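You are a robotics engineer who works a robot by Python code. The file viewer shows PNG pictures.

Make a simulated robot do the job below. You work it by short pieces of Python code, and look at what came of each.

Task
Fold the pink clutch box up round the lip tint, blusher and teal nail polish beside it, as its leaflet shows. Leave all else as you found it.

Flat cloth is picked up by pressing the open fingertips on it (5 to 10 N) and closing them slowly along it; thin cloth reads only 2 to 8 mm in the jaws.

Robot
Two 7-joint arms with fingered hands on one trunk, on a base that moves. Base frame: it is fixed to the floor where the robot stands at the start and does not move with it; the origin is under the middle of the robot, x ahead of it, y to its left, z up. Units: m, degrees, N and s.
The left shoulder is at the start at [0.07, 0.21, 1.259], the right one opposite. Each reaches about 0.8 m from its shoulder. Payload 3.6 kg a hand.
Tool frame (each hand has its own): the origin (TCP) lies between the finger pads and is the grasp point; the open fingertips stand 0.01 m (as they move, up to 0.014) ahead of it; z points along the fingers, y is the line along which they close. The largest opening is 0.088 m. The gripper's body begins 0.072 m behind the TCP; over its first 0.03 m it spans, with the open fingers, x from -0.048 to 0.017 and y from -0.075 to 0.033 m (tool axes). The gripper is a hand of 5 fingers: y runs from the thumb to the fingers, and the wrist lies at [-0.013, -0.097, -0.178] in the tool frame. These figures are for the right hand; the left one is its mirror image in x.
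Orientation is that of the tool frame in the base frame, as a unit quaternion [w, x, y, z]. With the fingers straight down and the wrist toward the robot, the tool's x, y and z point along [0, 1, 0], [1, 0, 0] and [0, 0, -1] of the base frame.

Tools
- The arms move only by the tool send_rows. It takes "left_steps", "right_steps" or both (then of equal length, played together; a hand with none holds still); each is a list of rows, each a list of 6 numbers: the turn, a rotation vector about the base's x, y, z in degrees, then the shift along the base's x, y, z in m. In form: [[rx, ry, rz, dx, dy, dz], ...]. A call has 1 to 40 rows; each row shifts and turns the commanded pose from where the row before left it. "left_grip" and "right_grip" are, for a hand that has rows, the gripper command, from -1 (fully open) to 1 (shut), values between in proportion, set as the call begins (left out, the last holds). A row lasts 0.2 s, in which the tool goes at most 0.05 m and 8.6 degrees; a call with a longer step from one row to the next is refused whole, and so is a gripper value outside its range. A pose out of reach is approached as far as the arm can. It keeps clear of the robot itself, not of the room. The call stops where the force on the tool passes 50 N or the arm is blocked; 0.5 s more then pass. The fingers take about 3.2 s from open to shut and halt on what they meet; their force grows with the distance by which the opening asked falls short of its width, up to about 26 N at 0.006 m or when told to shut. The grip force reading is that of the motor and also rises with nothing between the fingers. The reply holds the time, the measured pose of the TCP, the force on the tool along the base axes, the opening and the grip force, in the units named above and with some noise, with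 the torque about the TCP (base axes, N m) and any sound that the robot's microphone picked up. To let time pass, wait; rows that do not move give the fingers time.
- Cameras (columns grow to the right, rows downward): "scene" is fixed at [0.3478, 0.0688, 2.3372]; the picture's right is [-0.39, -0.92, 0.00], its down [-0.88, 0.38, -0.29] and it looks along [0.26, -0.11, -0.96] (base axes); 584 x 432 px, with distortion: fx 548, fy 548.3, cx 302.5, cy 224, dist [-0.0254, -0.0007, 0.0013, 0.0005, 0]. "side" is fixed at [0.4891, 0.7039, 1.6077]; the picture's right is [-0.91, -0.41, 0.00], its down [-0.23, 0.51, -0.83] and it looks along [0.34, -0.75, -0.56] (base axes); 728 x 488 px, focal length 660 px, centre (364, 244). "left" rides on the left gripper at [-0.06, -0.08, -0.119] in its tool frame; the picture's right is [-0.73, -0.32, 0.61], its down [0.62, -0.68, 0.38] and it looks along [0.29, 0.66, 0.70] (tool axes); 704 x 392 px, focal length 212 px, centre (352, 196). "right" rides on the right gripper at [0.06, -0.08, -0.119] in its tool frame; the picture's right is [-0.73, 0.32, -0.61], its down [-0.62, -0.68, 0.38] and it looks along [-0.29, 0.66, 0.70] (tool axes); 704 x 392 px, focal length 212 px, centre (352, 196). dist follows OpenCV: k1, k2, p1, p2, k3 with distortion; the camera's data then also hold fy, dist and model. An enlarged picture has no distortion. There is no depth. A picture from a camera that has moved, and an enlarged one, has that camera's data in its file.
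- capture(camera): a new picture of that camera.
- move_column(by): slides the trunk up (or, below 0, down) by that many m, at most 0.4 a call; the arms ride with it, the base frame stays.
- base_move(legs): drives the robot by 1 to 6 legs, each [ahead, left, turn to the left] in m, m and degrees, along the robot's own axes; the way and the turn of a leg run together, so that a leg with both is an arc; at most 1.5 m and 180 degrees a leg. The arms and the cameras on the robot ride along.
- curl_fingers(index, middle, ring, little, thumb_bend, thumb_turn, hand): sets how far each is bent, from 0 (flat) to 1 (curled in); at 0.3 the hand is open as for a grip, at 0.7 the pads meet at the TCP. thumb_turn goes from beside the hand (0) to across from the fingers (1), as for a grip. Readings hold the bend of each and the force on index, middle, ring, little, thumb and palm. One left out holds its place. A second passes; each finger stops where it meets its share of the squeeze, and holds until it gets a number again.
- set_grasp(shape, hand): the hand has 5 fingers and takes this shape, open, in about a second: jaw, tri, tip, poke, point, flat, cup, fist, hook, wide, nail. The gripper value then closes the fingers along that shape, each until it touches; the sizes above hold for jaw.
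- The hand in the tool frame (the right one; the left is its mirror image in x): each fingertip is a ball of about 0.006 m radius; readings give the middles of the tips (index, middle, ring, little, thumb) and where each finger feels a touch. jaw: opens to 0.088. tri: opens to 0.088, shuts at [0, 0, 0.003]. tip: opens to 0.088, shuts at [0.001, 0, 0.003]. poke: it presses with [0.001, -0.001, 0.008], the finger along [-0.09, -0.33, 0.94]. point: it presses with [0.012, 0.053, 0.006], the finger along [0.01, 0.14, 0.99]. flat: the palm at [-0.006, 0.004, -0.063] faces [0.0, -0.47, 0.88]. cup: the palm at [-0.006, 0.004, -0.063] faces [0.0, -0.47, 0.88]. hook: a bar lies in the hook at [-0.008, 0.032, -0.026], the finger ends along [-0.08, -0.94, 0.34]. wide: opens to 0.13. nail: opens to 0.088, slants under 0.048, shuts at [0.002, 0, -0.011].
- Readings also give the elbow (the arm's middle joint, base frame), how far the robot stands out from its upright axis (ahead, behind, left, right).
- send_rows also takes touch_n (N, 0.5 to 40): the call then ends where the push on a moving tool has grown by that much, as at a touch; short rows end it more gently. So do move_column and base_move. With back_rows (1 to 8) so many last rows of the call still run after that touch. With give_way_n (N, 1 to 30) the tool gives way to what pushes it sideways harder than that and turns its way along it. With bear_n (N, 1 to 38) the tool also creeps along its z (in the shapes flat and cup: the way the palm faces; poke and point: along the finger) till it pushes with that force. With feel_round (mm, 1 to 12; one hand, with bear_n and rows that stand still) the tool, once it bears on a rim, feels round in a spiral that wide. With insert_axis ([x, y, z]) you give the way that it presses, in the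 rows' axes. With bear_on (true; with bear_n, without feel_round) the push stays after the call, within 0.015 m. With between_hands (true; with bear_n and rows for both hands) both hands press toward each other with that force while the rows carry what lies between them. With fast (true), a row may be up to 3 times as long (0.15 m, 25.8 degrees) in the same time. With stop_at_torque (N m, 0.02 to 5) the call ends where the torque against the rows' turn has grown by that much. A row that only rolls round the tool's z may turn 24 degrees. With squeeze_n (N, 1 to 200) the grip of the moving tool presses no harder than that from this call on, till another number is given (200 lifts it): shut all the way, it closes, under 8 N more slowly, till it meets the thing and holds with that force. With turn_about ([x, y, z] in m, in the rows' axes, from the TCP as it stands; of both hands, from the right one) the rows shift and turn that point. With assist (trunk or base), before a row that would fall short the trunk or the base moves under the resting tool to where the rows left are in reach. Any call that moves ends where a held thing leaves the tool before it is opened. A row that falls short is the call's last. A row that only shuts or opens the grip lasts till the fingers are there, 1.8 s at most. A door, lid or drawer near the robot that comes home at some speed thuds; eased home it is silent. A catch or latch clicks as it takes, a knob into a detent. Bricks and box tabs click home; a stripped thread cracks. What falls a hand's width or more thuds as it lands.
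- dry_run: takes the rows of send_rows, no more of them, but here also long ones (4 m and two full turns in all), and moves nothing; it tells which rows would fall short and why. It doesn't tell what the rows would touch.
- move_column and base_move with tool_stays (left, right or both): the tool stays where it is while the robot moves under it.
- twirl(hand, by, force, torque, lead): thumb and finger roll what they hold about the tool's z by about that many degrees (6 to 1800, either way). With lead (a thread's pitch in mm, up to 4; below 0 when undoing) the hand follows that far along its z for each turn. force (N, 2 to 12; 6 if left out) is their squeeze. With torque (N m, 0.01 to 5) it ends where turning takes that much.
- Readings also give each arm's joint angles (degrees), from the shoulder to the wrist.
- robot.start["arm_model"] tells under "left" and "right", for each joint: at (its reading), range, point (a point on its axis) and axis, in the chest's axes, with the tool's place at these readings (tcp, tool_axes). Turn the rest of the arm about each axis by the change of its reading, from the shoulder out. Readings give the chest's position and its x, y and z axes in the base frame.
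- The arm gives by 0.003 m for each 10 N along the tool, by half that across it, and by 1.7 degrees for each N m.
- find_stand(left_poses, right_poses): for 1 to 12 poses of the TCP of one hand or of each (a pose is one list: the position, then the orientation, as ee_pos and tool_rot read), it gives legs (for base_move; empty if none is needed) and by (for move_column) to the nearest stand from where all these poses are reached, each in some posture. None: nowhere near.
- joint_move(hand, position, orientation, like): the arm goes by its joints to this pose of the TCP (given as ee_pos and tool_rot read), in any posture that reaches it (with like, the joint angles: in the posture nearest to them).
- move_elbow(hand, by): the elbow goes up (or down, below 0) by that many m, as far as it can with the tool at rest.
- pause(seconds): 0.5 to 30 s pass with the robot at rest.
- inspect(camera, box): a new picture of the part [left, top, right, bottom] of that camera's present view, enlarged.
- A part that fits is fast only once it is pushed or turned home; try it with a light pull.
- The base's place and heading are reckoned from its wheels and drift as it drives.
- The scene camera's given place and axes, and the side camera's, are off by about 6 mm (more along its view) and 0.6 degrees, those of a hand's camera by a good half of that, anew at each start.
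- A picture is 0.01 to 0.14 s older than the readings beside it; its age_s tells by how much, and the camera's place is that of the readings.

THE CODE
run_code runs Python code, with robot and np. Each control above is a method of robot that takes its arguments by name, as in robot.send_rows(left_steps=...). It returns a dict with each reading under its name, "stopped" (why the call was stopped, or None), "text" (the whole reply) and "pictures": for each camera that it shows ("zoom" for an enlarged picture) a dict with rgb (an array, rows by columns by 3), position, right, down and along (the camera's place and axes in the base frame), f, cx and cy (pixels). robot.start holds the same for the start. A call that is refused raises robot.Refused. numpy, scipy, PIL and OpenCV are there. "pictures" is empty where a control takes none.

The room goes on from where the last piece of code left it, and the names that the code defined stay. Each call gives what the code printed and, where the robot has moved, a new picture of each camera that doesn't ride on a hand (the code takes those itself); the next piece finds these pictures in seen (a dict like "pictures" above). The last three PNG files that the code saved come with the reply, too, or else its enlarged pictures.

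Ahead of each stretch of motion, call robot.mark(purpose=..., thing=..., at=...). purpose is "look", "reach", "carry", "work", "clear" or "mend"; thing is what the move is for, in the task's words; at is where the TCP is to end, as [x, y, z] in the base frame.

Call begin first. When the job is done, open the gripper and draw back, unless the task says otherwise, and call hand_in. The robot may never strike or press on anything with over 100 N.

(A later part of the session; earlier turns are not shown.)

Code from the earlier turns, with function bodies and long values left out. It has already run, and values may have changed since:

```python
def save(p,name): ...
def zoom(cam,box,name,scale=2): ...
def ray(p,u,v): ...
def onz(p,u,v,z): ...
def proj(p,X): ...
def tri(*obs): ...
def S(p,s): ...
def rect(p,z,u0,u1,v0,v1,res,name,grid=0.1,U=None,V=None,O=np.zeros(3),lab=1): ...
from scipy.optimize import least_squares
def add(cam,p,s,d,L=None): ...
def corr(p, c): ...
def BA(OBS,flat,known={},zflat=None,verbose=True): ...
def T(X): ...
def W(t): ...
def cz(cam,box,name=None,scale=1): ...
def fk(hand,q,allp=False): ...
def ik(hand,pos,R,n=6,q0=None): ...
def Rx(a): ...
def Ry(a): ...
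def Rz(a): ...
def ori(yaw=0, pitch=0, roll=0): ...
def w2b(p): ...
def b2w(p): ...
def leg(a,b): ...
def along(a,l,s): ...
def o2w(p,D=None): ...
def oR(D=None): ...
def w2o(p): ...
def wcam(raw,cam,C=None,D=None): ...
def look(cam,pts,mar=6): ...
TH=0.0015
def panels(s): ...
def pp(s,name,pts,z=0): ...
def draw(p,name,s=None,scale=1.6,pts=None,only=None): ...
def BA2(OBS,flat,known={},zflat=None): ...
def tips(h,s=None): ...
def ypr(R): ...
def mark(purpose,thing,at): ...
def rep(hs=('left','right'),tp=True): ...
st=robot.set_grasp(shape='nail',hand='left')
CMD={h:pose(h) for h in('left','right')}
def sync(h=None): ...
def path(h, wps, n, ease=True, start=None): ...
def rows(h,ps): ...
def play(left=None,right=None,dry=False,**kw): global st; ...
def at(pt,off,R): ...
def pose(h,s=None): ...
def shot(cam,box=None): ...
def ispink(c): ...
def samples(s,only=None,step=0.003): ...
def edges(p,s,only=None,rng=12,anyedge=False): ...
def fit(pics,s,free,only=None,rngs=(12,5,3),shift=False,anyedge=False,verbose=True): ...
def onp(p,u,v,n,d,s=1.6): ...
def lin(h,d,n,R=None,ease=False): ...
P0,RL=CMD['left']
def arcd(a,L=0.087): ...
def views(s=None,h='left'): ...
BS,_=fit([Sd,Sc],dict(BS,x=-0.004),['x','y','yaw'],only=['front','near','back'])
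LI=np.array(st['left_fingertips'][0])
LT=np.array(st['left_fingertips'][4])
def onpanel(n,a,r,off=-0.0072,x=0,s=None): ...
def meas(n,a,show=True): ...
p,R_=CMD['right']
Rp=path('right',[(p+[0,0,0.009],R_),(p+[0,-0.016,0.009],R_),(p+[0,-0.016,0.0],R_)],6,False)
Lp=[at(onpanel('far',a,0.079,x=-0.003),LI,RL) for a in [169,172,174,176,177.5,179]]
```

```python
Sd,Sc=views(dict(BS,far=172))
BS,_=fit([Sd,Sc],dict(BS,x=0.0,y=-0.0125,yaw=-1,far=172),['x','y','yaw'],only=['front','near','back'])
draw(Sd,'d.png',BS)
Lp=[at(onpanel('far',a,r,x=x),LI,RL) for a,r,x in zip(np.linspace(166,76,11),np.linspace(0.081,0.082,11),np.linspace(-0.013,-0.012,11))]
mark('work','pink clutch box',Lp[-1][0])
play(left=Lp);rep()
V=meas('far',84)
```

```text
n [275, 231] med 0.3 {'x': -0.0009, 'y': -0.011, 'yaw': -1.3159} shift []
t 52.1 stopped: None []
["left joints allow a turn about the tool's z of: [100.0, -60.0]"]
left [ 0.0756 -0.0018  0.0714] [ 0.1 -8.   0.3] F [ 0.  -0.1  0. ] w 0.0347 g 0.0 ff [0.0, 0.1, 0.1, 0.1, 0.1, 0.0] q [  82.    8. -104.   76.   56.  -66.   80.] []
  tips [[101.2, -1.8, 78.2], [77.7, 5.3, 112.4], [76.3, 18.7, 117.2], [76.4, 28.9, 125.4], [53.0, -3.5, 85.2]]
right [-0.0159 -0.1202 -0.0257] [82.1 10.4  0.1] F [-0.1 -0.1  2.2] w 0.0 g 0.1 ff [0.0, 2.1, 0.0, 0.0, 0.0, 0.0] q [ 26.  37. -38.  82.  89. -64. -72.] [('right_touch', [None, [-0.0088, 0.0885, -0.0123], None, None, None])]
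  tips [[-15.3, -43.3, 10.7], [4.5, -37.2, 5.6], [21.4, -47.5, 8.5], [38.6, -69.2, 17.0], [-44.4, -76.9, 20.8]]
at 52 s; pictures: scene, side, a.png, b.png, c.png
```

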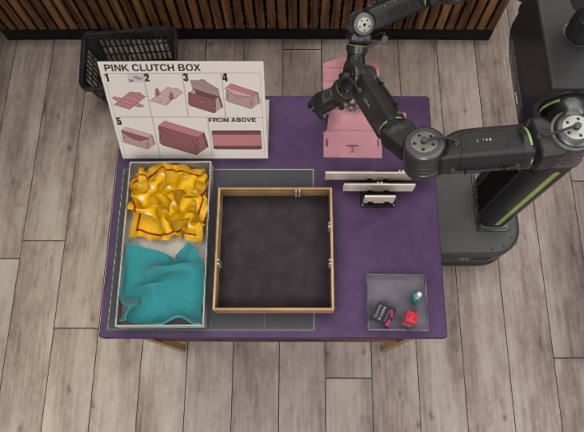

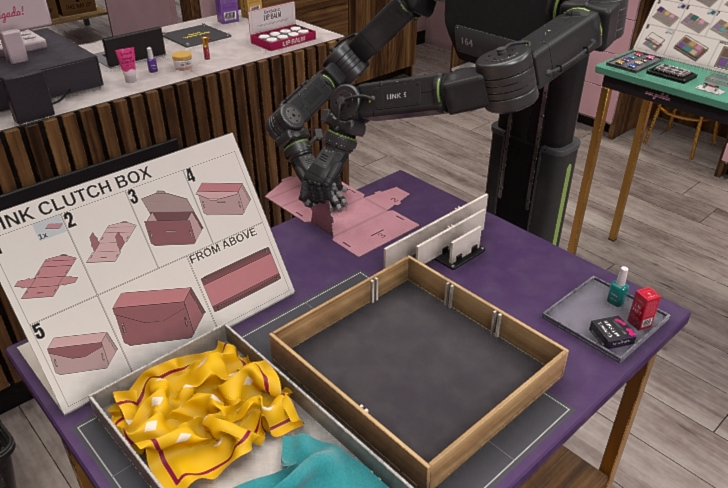

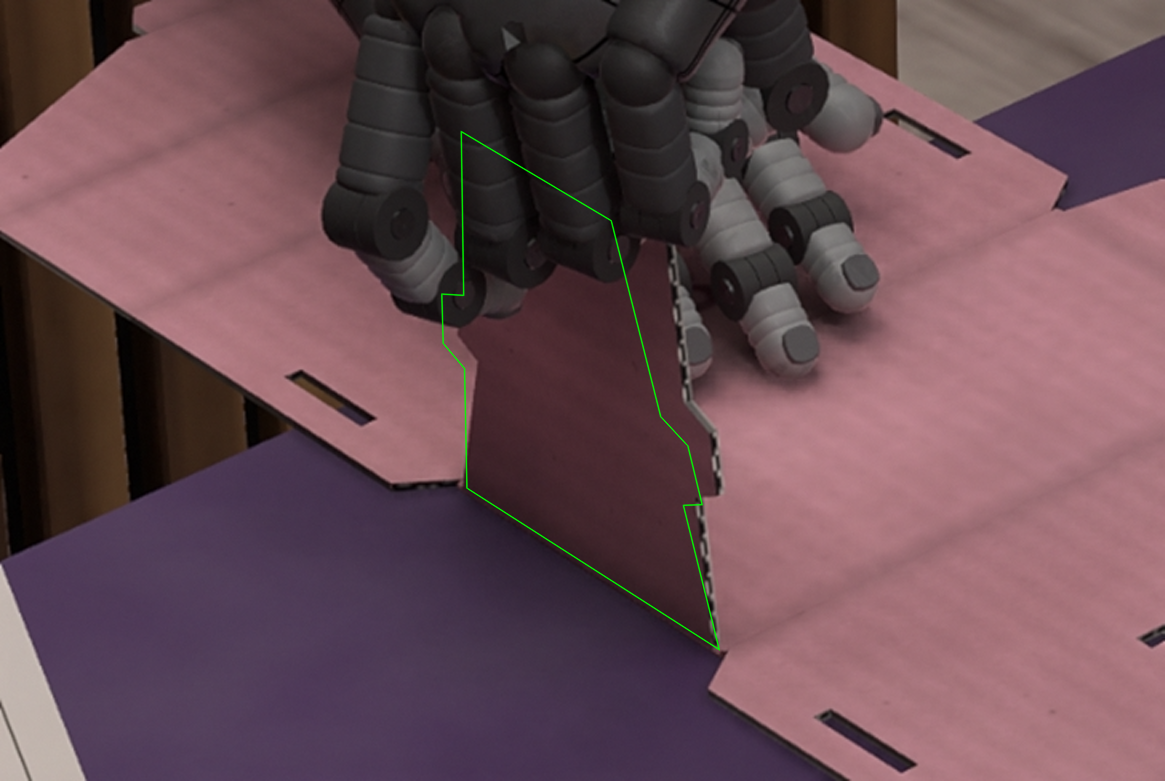

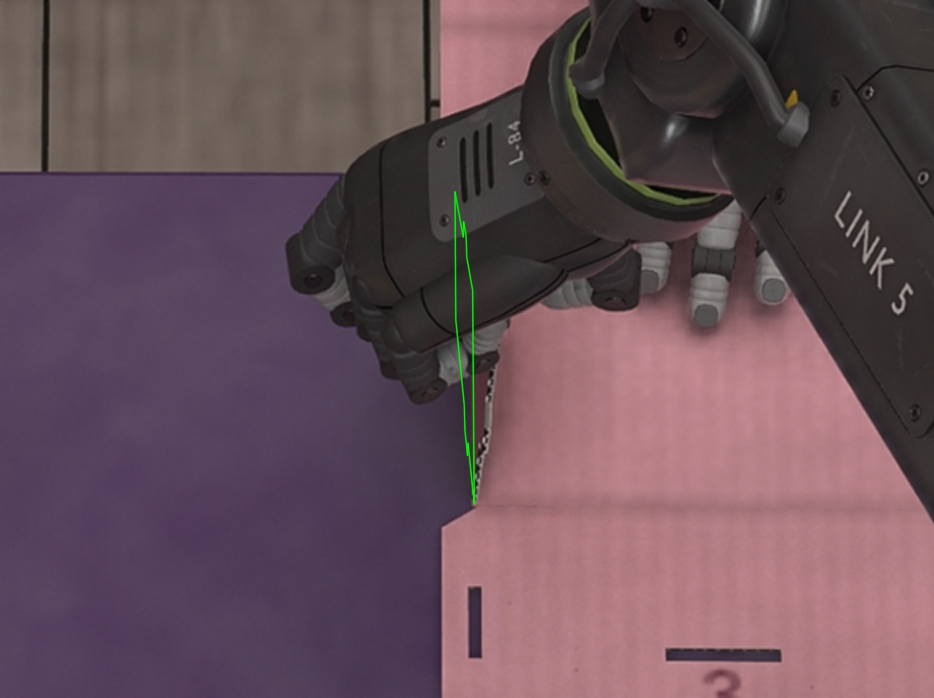

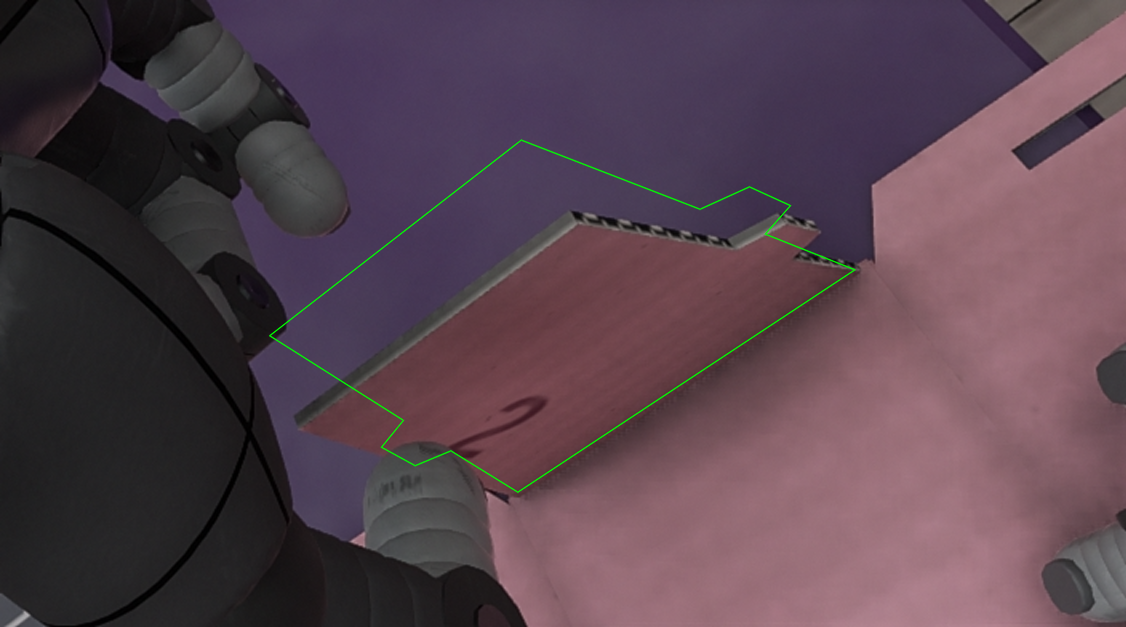

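```python
def solve(obs,s,free,shift=None,scale=1.6):
    # obs: (pic,panel,(x,y[,z]),u,v) in drawn-picture pixels
    sc_=np.array([1e-3 if k in 'xy' else 1 for k in free])
    def f(x):
        t=dict(s);t.update(zip(free,x[:len(free)]*sc_));res=[]
        for p,n,l,u,v in obs:
            X=pp(t,n,[l[:2]],l[2] if len(l)>2 else 0)[0]
            if shift and p['cam']==shift: X=X-x[len(free):]*1e-3
            res+=list(proj(p,X)-[(u+.5)/scale-.5,(v+.5)/scale-.5])
        return np.r_[res,x[len(free):]*0.2]
    r=least_squares(f,np.r_[[s[k] for k in free]/sc_,np.zeros(3 if shift else 0)])
    t=dict(s);t.update(zip(free,r.x[:len(free)]*sc_));print({k:round(float(t[k]),4) for k in free},r.x[len(free):].round(1),'res',np.abs(r.fun).max().round(1));return t
s=solve([(V[2],'far',(.021,.087),575,217),(V[2],'far',(-.021,.087),297,423),(V[2],'back',(-.085,.008,TH/2),872,185),(V[2],'back',(-.077,.0275,TH/2),1012,150)],BS,['far'],shift='left')
s2=solve([(V[0],'far',(-.028,.048),688,401),(V[0],'far',(-.035,.045),716,432)],BS,['far'])
BS['far']=s['far']
RN=ori(0,8,0)
tgt=at(pp(BS,'near',[(-0.008,0.087+0.010)])[0]*[1,1,0]+[0,0,0.017],LT,RN);print(tgt[0])
Lp=path('left',[(CMD['left'][0]+[0,0,0.024],RL),([0.0,-0.008,0.105],ori(0,-3,0)),(tgt[0]+[0.02,0,0.04],RN),tgt],14)
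play(left=Lp,dry=True)
```

```text
{'far': 92.4655} [ 1.2  1.4 -3.3] res 0.8
{'far': 92.0561} [] res 0.9
[-0.1475 -0.0135  0.01  ]
every row is in reach
left fingertips at the last pose, as now bent (base frame): [[0.957, -0.48, 0.884], [0.938, -0.506, 0.91], [0.924, -0.504, 0.915], [0.914, -0.502, 0.921], [0.939, -0.524, 0.878]]
at 52 s; pictures: scene, side
```

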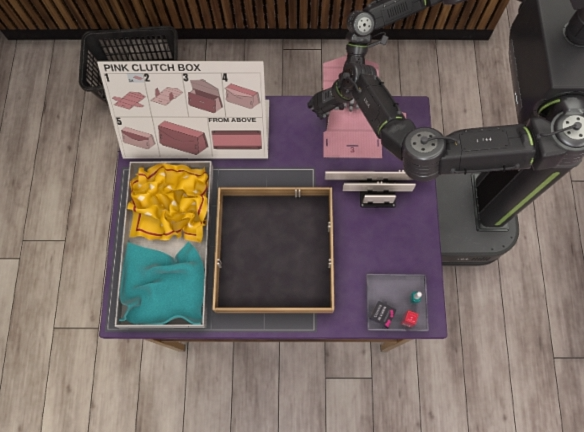

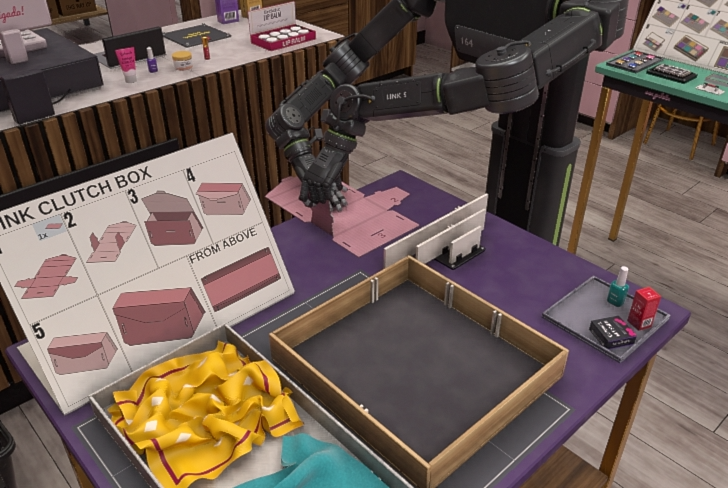

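```python
RN=ori(0,5,0)
tgt=at(pp(BS,'near',[(-0.010,0.087+0.009)])[0]*[1,1,0]+[0,0,0.016],LT,RN)
Lp=path('left',[(CMD['left'][0]+[0,0,0.028],RL),([0.0,-0.008,0.108],ori(0,-3,0)),(tgt[0]+[0.02,0,0.04],RN),tgt],15)
Rp=lin('right',[0,0,-0.003],15)
mark('reach','pink clutch box',tgt[0])
play(Lp,Rp);rep()
play(left=lin('left',[0,0,-0.014],14),touch_n=1.5);rep(['left']);print(st['left_fingertips'])
draw(look('left',[tips('left')[4],[-0.08,-0.05,0],[-0.08,0.04,0]],30),'a.png',BS,only=['near'],pts=tips('left')[4])
Sd,Sc=views();draw(Sd,'b.png',BS)
draw(look('right',[tips('left')[4],tips('left')[0]],40),'c.png',BS,only=['near'],pts=tips('left')[4])
```

```text
t 55.6 stopped: None []
["left joints allow a turn about the tool's z of: [250.0, -30.0]", "right joints allow a turn about the tool's z of: [110.0, -120.0]"]
left [-0.1489 -0.0139  0.0076] [ 0.2  4.8 -0.3] F [-0.3  0.8  0.3] w 0.0347 g 0.1 ff [0.0, 0.0, 0.0, 0.1, 0.1, 0.0] q [  92.  -13. -137.  115.   39.  -81.  150.] []
  tips [[-125.4, -13.8, 20.0], [-155.9, -6.4, 48.0], [-158.3, 7.0, 52.2], [-160.1, 17.3, 60.2], [-174.0, -15.5, 16.1]]
right [-0.0155 -0.1186 -0.0259] [81.9 11.1 -0.1] F [-0.5 -0.1  6.1] w 0.0 g 0.0 ff [0.1, 6.7, 0.0, 0.0, 0.1, 0.1] q [ 26.  37. -38.  82.  90. -64. -72.] [('right_touch', [None, [-0.0092, 0.0876, -0.0125], None, None, None])]
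  tips [[-14.8, -42.2, 11.4], [5.1, -35.9, 5.8], [23.1, -46.2, 9.0], [39.0, -68.2, 17.7], [-44.0, -75.8, 21.0]]
t 58.9 stopped: stopped in row 14 (left hand): the force on the tool changed by as much as was asked; the commanded pose now lies on the row's line, as far along as the tool got []
["left joints allow a turn about the tool's z of: [250.0, -30.0]", "stopped in row 14 (left hand): the force on the tool changed by as much as was asked; the commanded pose now lies on the row's line, as far along as the tool got"]
left [-0.1473 -0.0163 -0.0037] [ 0.2  4.8 -0.3] F [-0.8  0.1  1.7] w 0.0347 g 0.0 ff [0.0, 0.0, 0.0, 0.0, 1.2, 0.0] q [  90.  -13. -138.  113.   38.  -81.  150.] [('left_touch', [None, None, None, None, [0.0, -0.025, -0.0043]])]
  tips [[-123.8, -16.2, 8.7], [-154.3, -8.8, 36.7], [-156.8, 4.6, 40.9], [-158.5, 14.9, 48.9], [-172.1, -17.2, 5.8]]
[[-0.0001, 0.0244, -0.0103], [0.0073, -0.0036, -0.0408], [0.0207, -0.0056, -0.0453], [0.031, -0.0066, -0.0534], [-0.0009, -0.0239, -0.0115]]
at 59 s; pictures: scene, side, a.png, b.png, c.png
```

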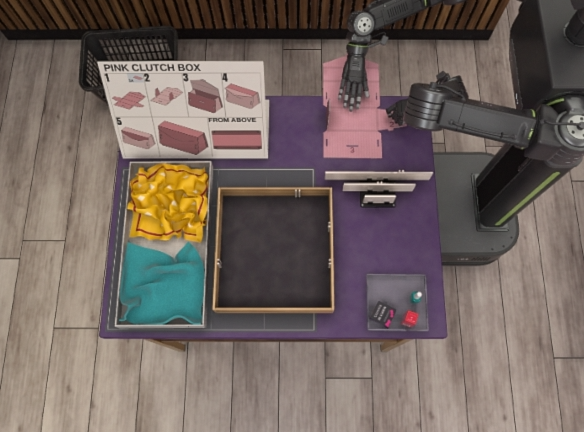

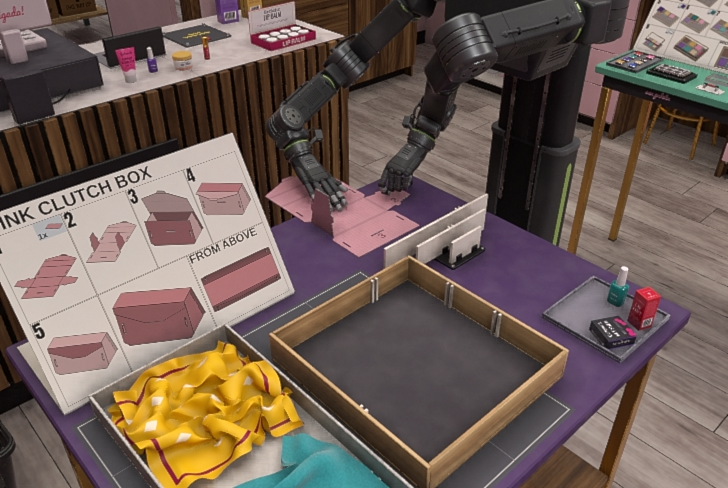

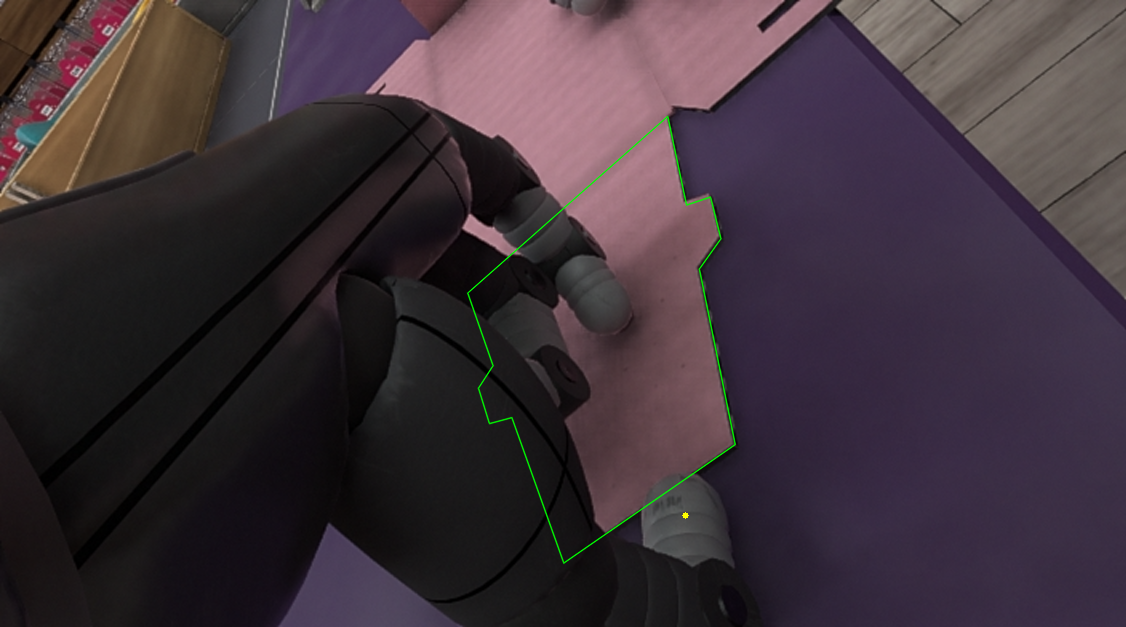

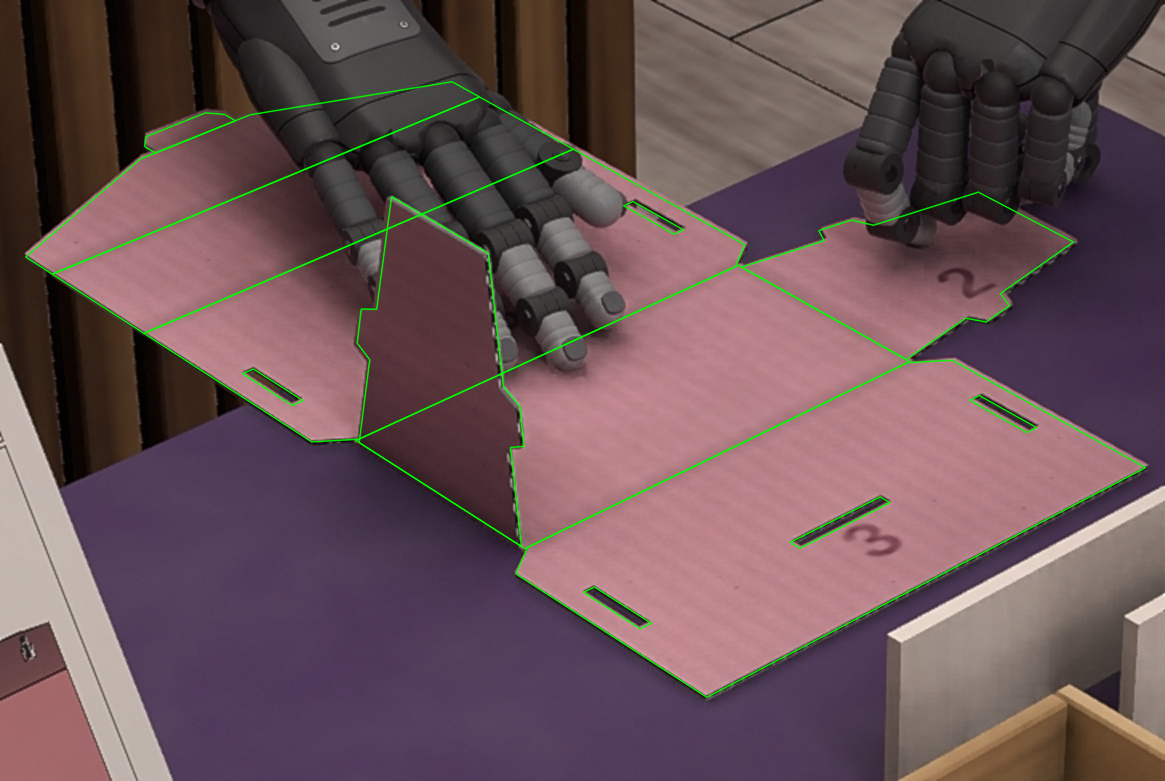

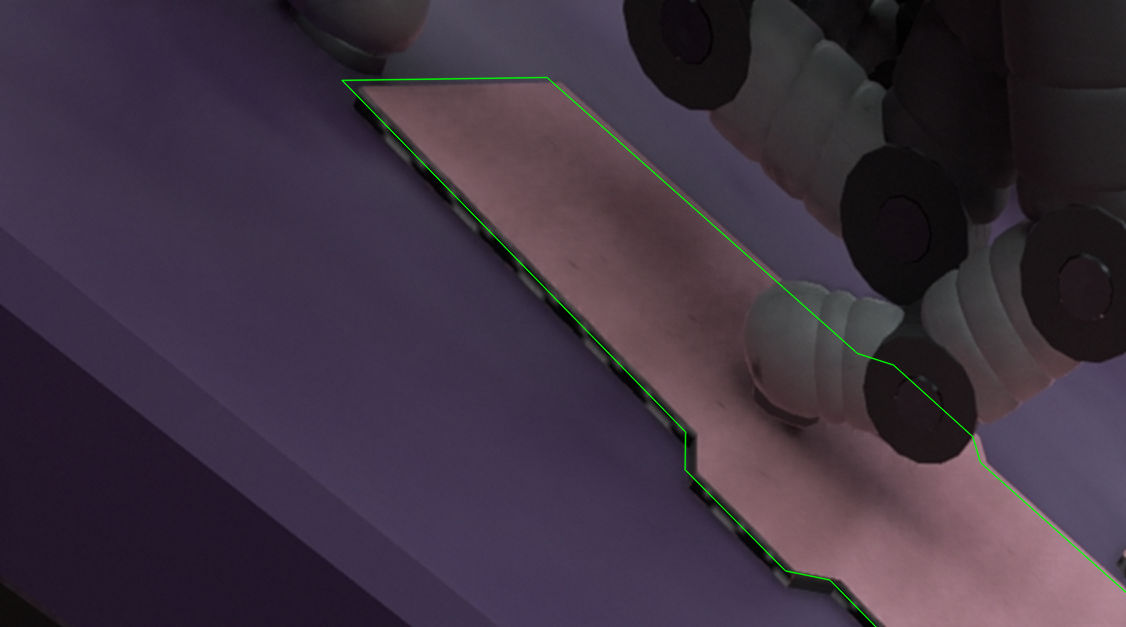

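```python
mark('work','pink clutch box',CMD['left'][0]+[0.011,0,0])
play(left=lin('left',[0.0125,0.0,0],12),touch_n=3);rep();print(st['left_fingertips'])
draw(look('right',[tips('left')[4]],40),'c.png',BS,only=['near'],pts=tips('left')[4])
P0=CMD['left'][0];RN=CMD['left'][1]
play(left=[(P0+arcd(a)*[-1,1,1],RN) for a in np.linspace(3,90,20)],dry=True)
```

```text
t 61.9 stopped: None []
["left joints allow a turn about the tool's z of: [250.0, -40.0]"]
left [-0.1333 -0.0155 -0.0034] [ 0.2  4.8 -0.3] F [-0.9  0.1  0.2] w 0.0362 g 0.1 ff [0.1, 0.0, 0.0, 0.0, 1.5, 0.0] q [  88.   -9. -136.  111.   36.  -81.  145.] [('left_touch', [None, None, None, None, [0.0017, -0.0203, -0.0053]])]
  tips [[-109.8, -15.5, 9.0], [-140.3, -8.1, 37.0], [-142.7, 5.3, 41.2], [-144.4, 15.7, 49.2], [-158.0, -16.5, 6.1]]
right [-0.0156 -0.1189 -0.0262] [81.8 11.2 -0.1] F [ 0.4 -0.8  1.7] w 0.0 g 0.1 ff [0.0, 1.8, 0.1, 0.1, 0.0, 0.0] q [ 25.  37. -38.  82.  90. -64. -73.] [('right_touch', [None, [-0.0094, 0.0895, -0.0122], None, None, None])]
  tips [[-14.8, -42.6, 11.2], [5.6, -36.1, 7.1], [22.6, -46.5, 8.9], [38.9, -68.7, 17.5], [-44.1, -76.2, 20.8]]
[[-0.0001, 0.0244, -0.0103], [0.0073, -0.0036, -0.0408], [0.0207, -0.0056, -0.0453], [0.031, -0.0066, -0.0534], [-0.0009, -0.0239, -0.0115]]
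every row is in reach
left fingertips at the last pose, as now bent (base frame): [[0.996, -0.387, 0.956], [0.977, -0.411, 0.984], [0.963, -0.41, 0.989], [0.953, -0.407, 0.995], [0.978, -0.432, 0.954]]
at 62 s; pictures: scene, side, c.png
```

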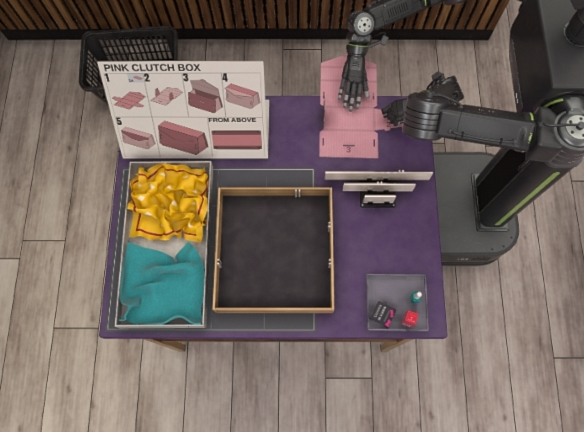

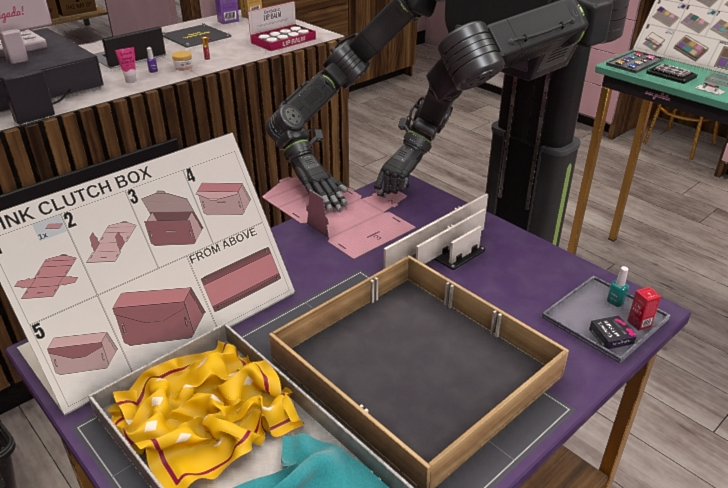

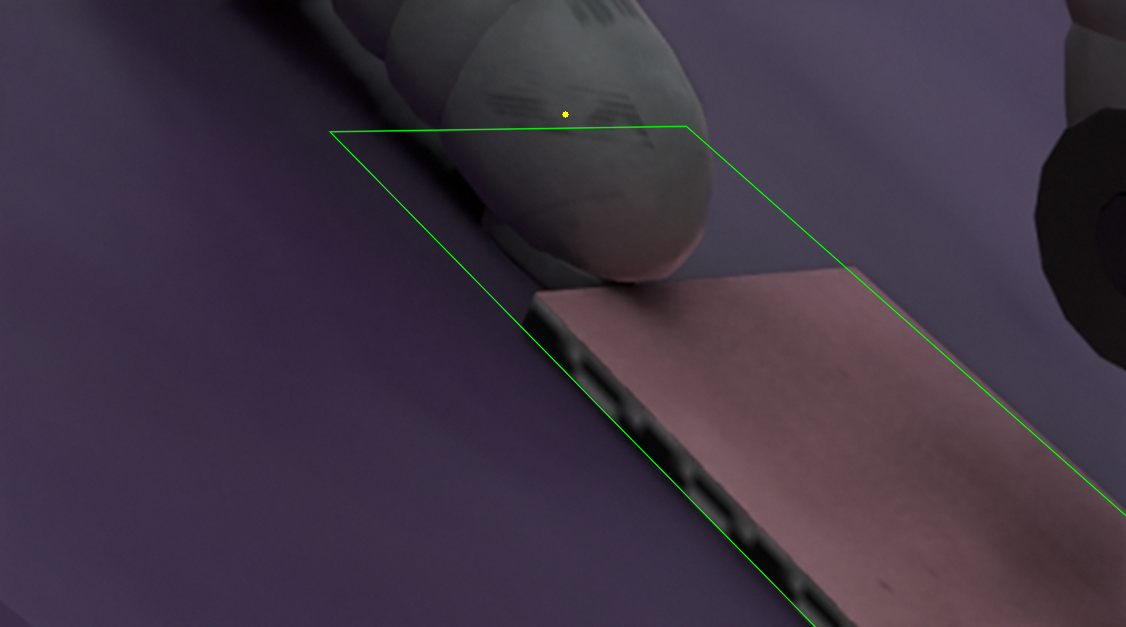

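```python
mark('work','pink clutch box',CMD['right'][0])
play(right=[CMD['right']]*5,bear_n=8,bear_on=True);rep()
P0=CMD['left'][0]+[0.001,0,0]
mark('work','pink clutch box',P0+arcd(20)*[-1,1,1])
play(left=[(P0,RN)]+[(P0+arcd(a)*[-1,1,1],RN) for a in [0,2,5,9,13,17,20]]);rep();print(st['left_fingertips'])
draw(look('right',[tips('left')[4],[-0.07,0,0]],40),'c.png')
Sd,Sc=views();BS,_=fit([Sd,Sc],dict(BS,x=0.008),['x','y','yaw'],only=['front','back','top']);draw(Sd,'b.png',dict(BS,near=20))
```

```text
t 63.7 stopped: None []
["right joints allow a turn about the tool's z of: [120.0, -120.0]"]
left [-0.1332 -0.0155 -0.0032] [ 0.2  4.8 -0.3] F [-0.7  2.8 -0.1] w 0.0349 g 0.1 ff [0.0, 0.0, 0.0, 0.1, 1.3, 0.1] q [  88.   -9. -136.  111.   36.  -81.  145.] [('left_mean force', [-0.41, -1.14, 0.16]), ('left_touch', [None, None, None, None, [0.0006, -0.02, -0.005]])]
  tips [[-109.7, -15.5, 9.2], [-140.2, -8.0, 37.2], [-142.6, 5.4, 41.4], [-144.4, 15.7, 49.4], [-157.8, -17.2, 5.4]]
right [-0.0161 -0.1196 -0.0305] [81.8 11.5 -0.1] F [0.8 1.2 3.3] w 0.0 g 0.0 ff [0.7, 1.2, 1.4, 0.0, 0.1, 0.0] q [ 25.  37. -37.  81.  90. -64. -74.] [('right_mean force', [0.14, 0.69, 3.98]), ('right_touch', [[0.0104, 0.0813, -0.017], [-0.0084, 0.0895, -0.0159], [-0.0281, 0.082, -0.0166], None, None])]
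  tips [[-15.3, -43.4, 7.2], [3.5, -37.5, 6.8], [21.5, -46.5, 6.6], [38.4, -69.6, 13.5], [-44.6, -77.0, 16.6]]
t 65.9 stopped: None []
["left joints allow a turn about the tool's z of: [250.0, -40.0]"]
left [-0.1292 -0.0144  0.0259] [ 0.2  4.8 -0.3] F [-0.1 -0.7 -0.2] w 0.0348 g 0.1 ff [0.0, 0.0, 0.0, 0.0, 0.0, 0.0] q [  92.   -8. -133.  115.   39.  -81.  144.] []
  tips [[-105.7, -14.4, 38.3], [-136.2, -7.0, 66.3], [-138.6, 6.4, 70.5], [-140.4, 16.7, 78.5], [-153.8, -16.2, 34.5]]
right [-0.0165 -0.1198 -0.0305] [81.9 12.3 -0.1] F [0.9 0.9 8.2] w 0.0805 g 0.0 ff [1.6, 5.6, 1.7, 0.0, 0.0, 0.0] q [ 25.  37. -37.  80.  91. -63. -75.] [('right_touch', [[0.0092, 0.0807, -0.0164], [-0.0095, 0.0887, -0.0141], [-0.0278, 0.081, -0.0161], None, None])]
  tips [[-15.4, -44.4, 7.6], [3.8, -37.2, 6.9], [21.9, -47.5, 6.6], [37.8, -70.4, 14.3], [-45.2, -78.0, 17.2]]
[[-0.0001, 0.0244, -0.0103], [0.0073, -0.0036, -0.0408], [0.0207, -0.0056, -0.0453], [0.031, -0.0066, -0.0534], [-0.0017, -0.0238, -0.0106]]
n [253, 287] med 0.3 {'x': 0.0091, 'y': -0.0122, 'yaw': -2.2482} shift []
at 66 s; pictures: scene, side, c.png, b.png
```

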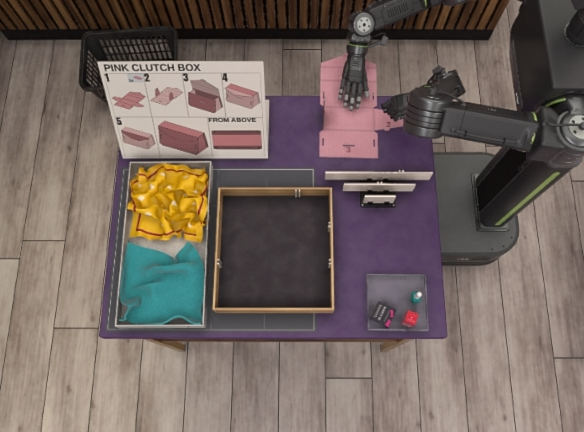

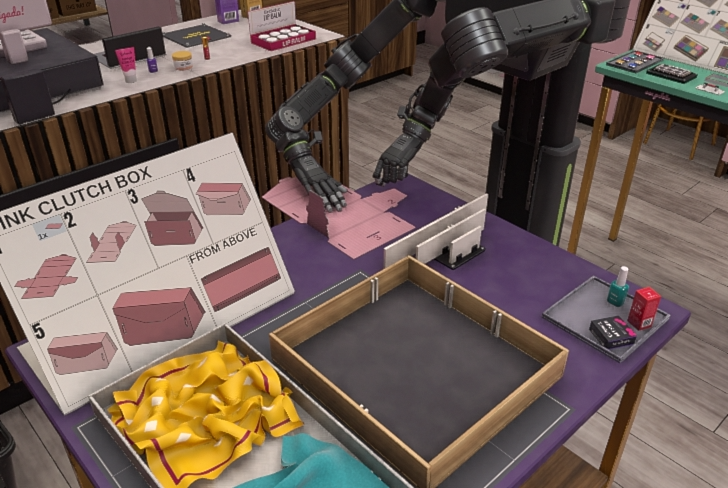

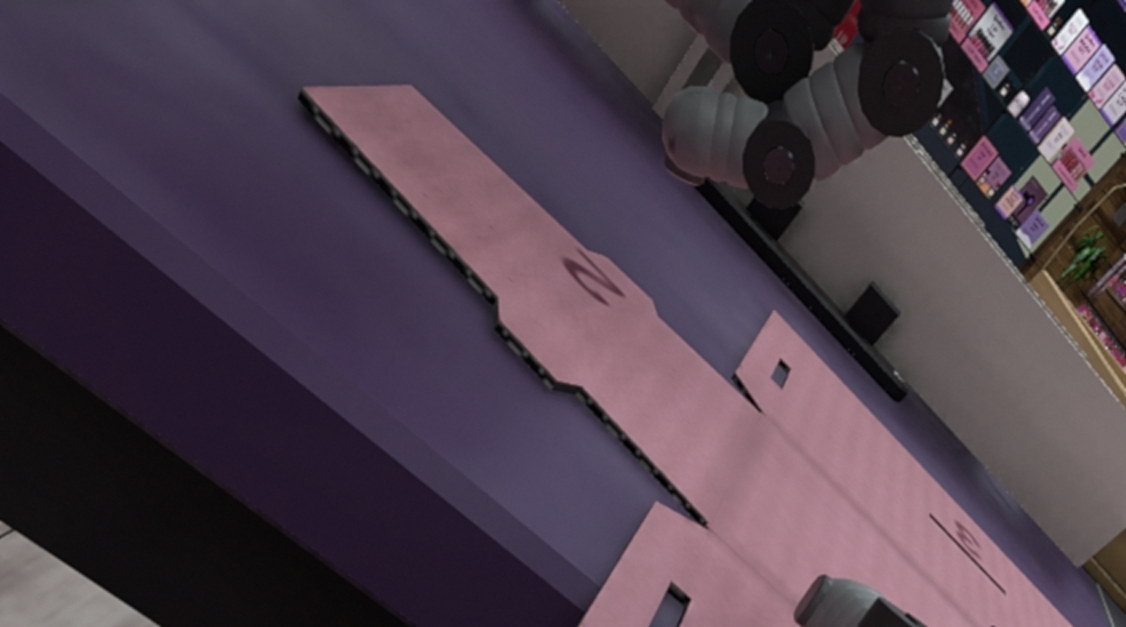

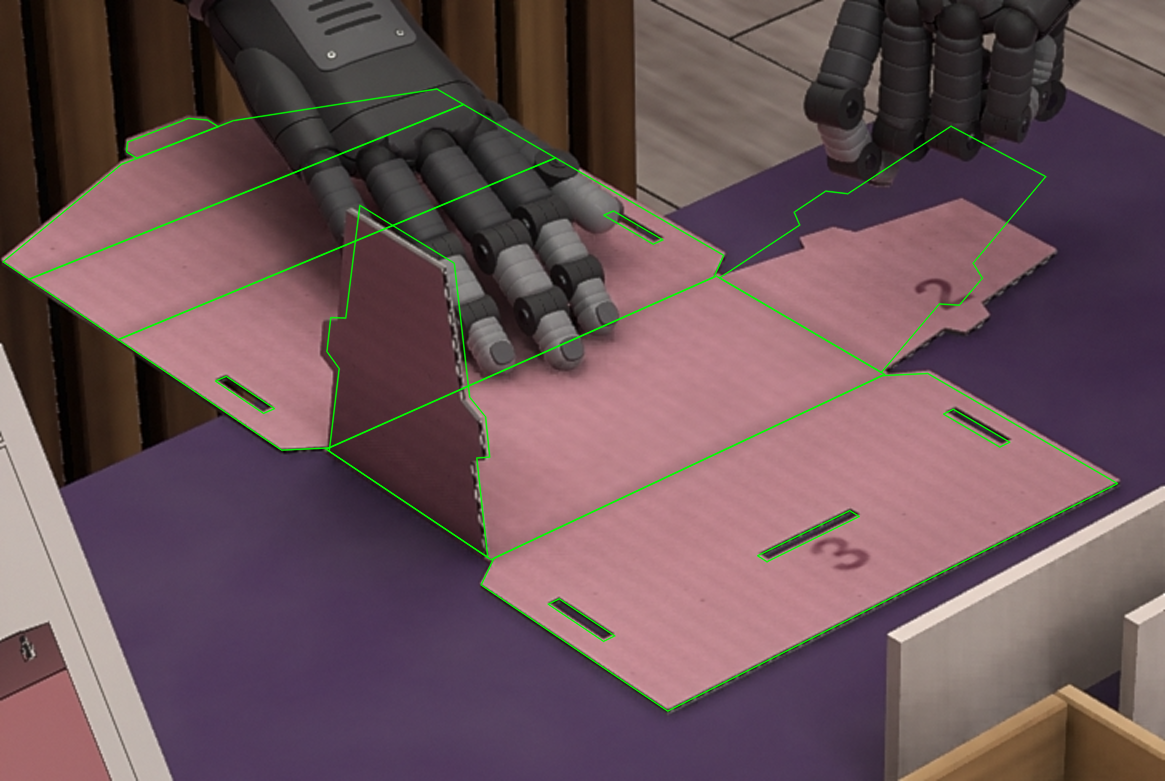

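```python
s,_=fit([look('side',pp(BS,'near',panels(BS)['near'][2]),30)],dict(BS,near=1.5),['near'],only=['near'])
Rz_=look('right',np.r_[pp(BS,'near',panels(BS)['near'][2]),[[-0.07,-0.1,0],[-0.07,0.12,0]]],10)
s,sh=fit([Rz_],s,['near'],only=['near','back','front'],shift=True);draw(Rz_,'d.png',s)
BS['near']=s['near']
V=meas('far',90)
```

```text
n [75] med 0.8 {'near': 0.9479} shift []
n [212] med 0.38 {'near': 0.1645} shift [[-0.0004 -0.0012 -0.0019]]
at 66 s; pictures: a.png, b.png, c.png
```

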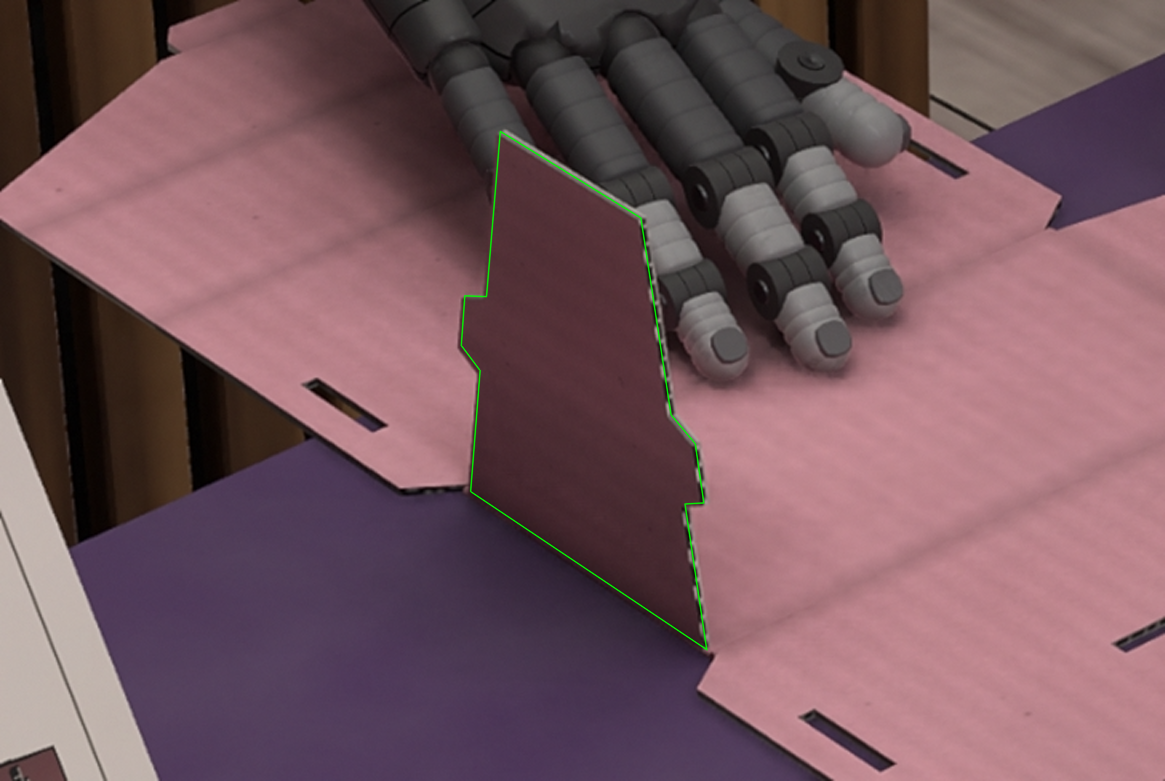

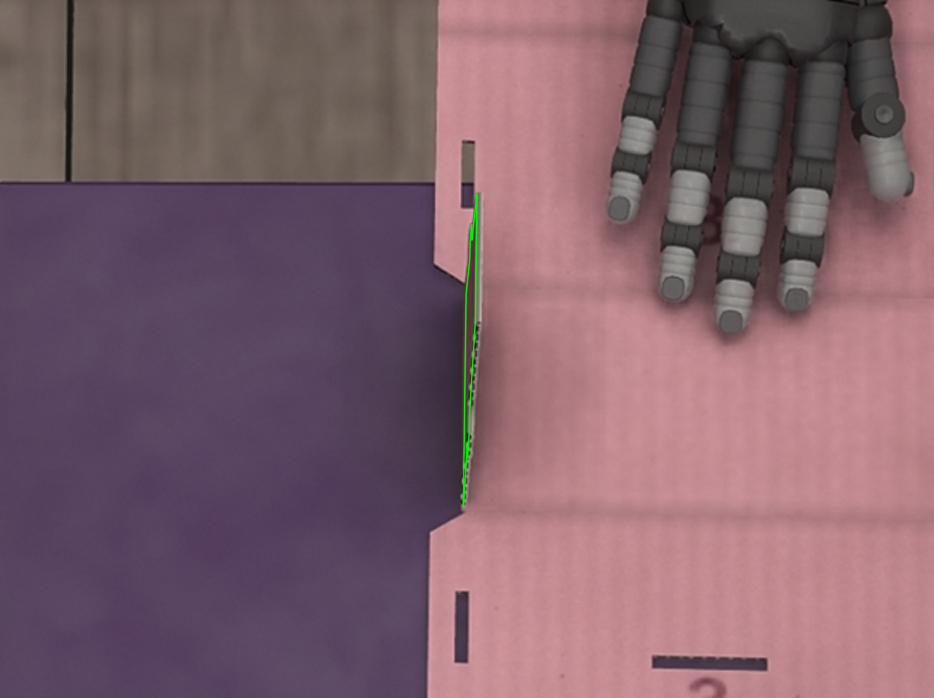

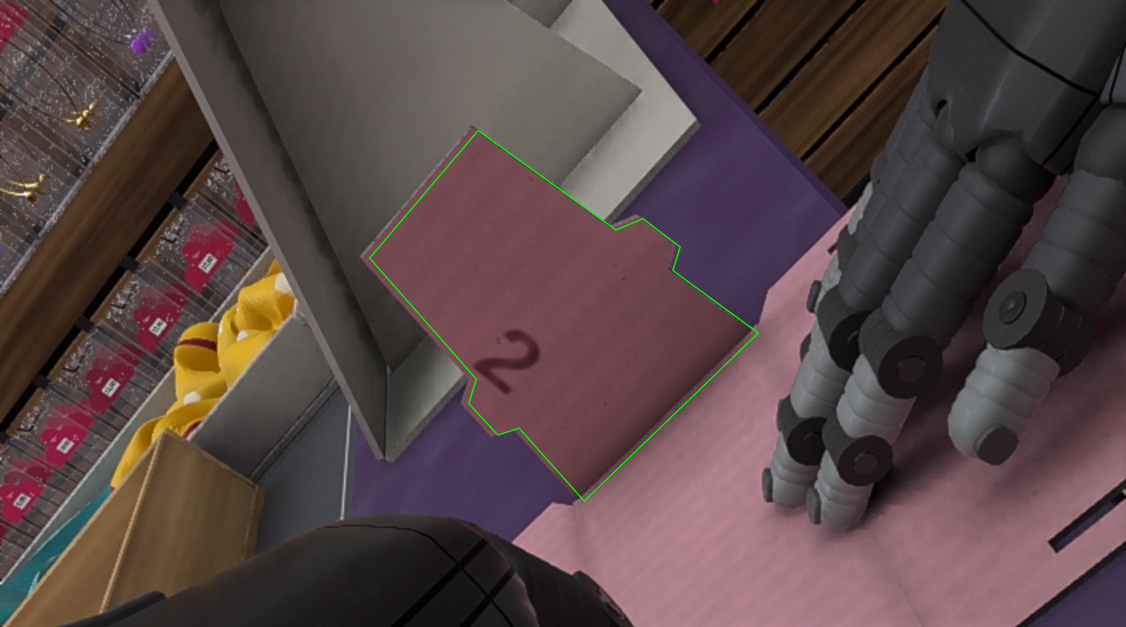

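```python
BS['far']=90.7;BS['near']=0
RN=ori(-3,6,0)
tgt=at(pp(BS,'near',[(-0.004,0.087+0.008)])[0]*[1,1,0]+[0,0,0.012],LT,RN)
mark('mend','pink clutch box',tgt[0])
Lp=path('left',[tgt],4,False)+[(tgt[0]+[0,0,-0.001*i],RN) for i in range(1,12)]
play(left=Lp,touch_n=1.5);rep(['left']);print(st['left_fingertips'][4])
play(left=lin('left',[0.009,-0.0004,0],9),touch_n=4);rep();print(st['left_fingertips'][4])
draw(look('right',[tips('left')[4]],40),'c.png',BS,only=['near'],pts=tips('left')[4])
```

```text
t 69.4 stopped: stopped in row 14 (left hand): the force on the tool changed by as much as was asked; the commanded pose now lies on the row's line, as far along as the tool got []
["left joints allow a turn about the tool's z of: [260.0, -40.0]", "stopped in row 14 (left hand): the force on the tool changed by as much as was asked; the commanded pose now lies on the row's line, as far along as the tool got"]
left [-0.1348 -0.0098 -0.0031] [-3.3  5.9 -0.1] F [ 0.8 -0.6  0.3] w 0.0356 g 0.0 ff [0.1, 0.0, 0.0, 0.0, 0.1, 0.0] q [  88.   -8. -138.  113.   32.  -81.  144.] []
  tips [[-111.6, -11.2, 9.7], [-142.1, -2.0, 37.1], [-143.8, 11.5, 41.4], [-145.0, 21.9, 49.3], [-159.6, -9.2, 6.0]]
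[-0.0009, -0.0237, -0.0116]
t 71.5 stopped: stopped in row 8 (left hand): the force on the tool changed by as much as was asked; the commanded pose now lies on the row's line, as far along as the tool got []
["left joints allow a turn about the tool's z of: [260.0, -40.0]", "stopped in row 8 (left hand): the force on the tool changed by as much as was asked; the commanded pose now lies on the row's line, as far along as the tool got"]
left [-0.131  -0.0087 -0.0023] [-3.2  6.  -0.2] F [-2.5 -0.8 -0.3] w 0.0365 g 0.1 ff [0.0, 0.1, 0.1, 0.0, 2.3, 0.0] q [  87.   -7. -137.  113.   32.  -81.  143.] [('left_touch', [None, None, None, None, [0.0005, -0.021, -0.0046]])]
  tips [[-107.9, -10.1, 10.5], [-138.5, -0.9, 37.9], [-140.2, 12.7, 42.1], [-141.4, 23.1, 50.0], [-157.3, -8.3, 5.2]]
right [-0.0161 -0.1203 -0.0294] [82.  12.3 -0.1] F [0.3 0.6 9.1] w 0.0 g 0.0 ff [0.9, 8.2, 0.0, 0.1, 0.0, 0.1] q [ 25.  37. -37.  80.  91. -64. -75.] [('right_touch', [[0.0095, 0.079, -0.015], [-0.0087, 0.0881, -0.0135], None, None, None])]
  tips [[-16.5, -45.6, 8.1], [3.9, -38.5, 5.4], [20.9, -48.8, 8.5], [38.2, -70.8, 15.4], [-44.8, -78.5, 18.3]]
[-0.0011, -0.0253, -0.0102]
at 71 s; pictures: scene, side, c.png
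```

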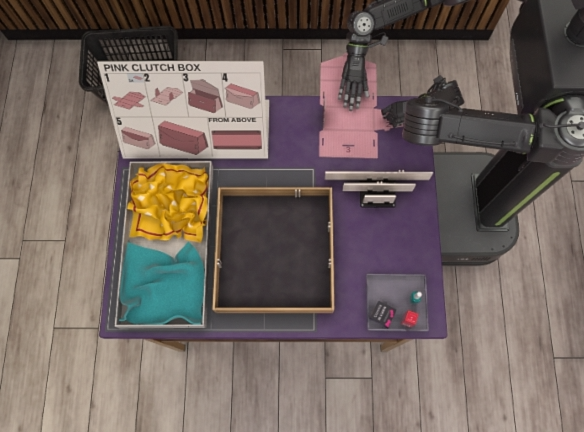

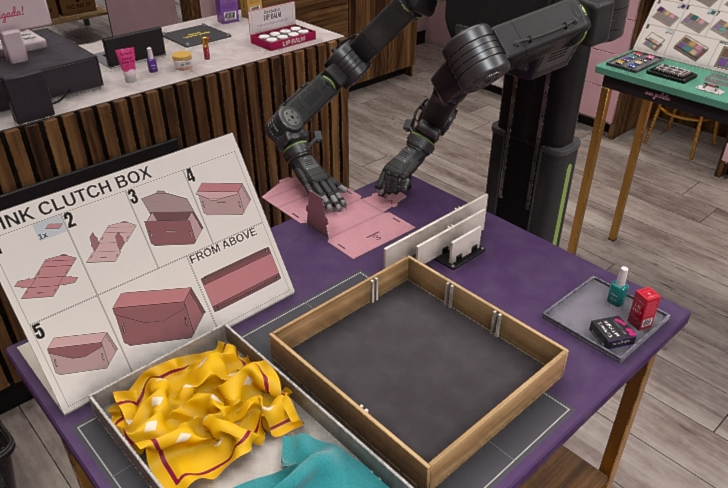

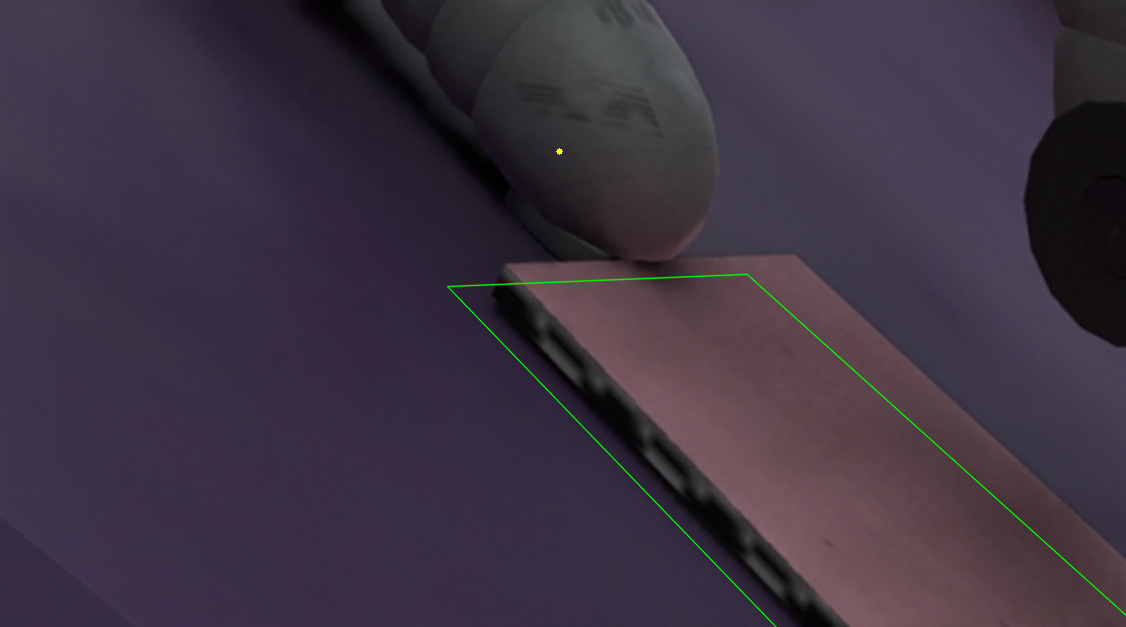

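```python
P0,RN=CMD['left']
ex=Rz(BS['yaw'])@np.array([1,0,0.])
def narc(a,e): d=arcd(a);return (P0+ex*(-d[0]+e)+[0,0,d[2]],RN)
mark('work','pink clutch box',narc(15,0.002)[0])
play(left=[narc(a,e) for a,e in [(0,0.001),(1,0.0016),(3,0.002),(6,0.002),(9,0.002),(12,0.002),(15,0.002)]]);rep();print(st['left_fingertips'][4])
draw(look('right',[tips('left')[4],[-0.07,0,0]],40),'c.png')
```

```text
t 73.5 stopped: None []
["left joints allow a turn about the tool's z of: [270.0, -40.0]"]
left [-0.1284 -0.008   0.0194] [-3.3  6.  -0.2] F [-4.8  1.5  1.3] w 0.0362 g 0.0 ff [0.1, 0.0, 0.0, 0.0, 4.3, 0.0] q [  91.   -6. -135.  116.   34.  -81.  142.] [('left_touch', [None, None, None, None, [0.0014, -0.0202, -0.0048]])]
  tips [[-105.3, -9.4, 32.2], [-135.8, -0.1, 59.6], [-137.5, 13.4, 63.8], [-138.7, 23.8, 71.7], [-154.9, -7.4, 28.4]]
right [-0.0158 -0.1204 -0.0296] [81.7 12.2 -0.2] F [1.6 0.5 7.9] w 0.0 g 0.0 ff [0.0, 8.5, 0.1, 0.0, 0.0, 0.1] q [ 25.  37. -37.  80.  91. -63. -74.] [('right_touch', [None, [-0.0092, 0.0878, -0.0127], None, None, None])]
  tips [[-15.0, -44.0, 10.3], [4.5, -38.6, 5.1], [21.4, -49.0, 8.3], [38.6, -71.1, 15.2], [-44.4, -78.4, 18.0]]
[-0.001, -0.0254, -0.0117]
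at 73 s; pictures: scene, side, c.png
```

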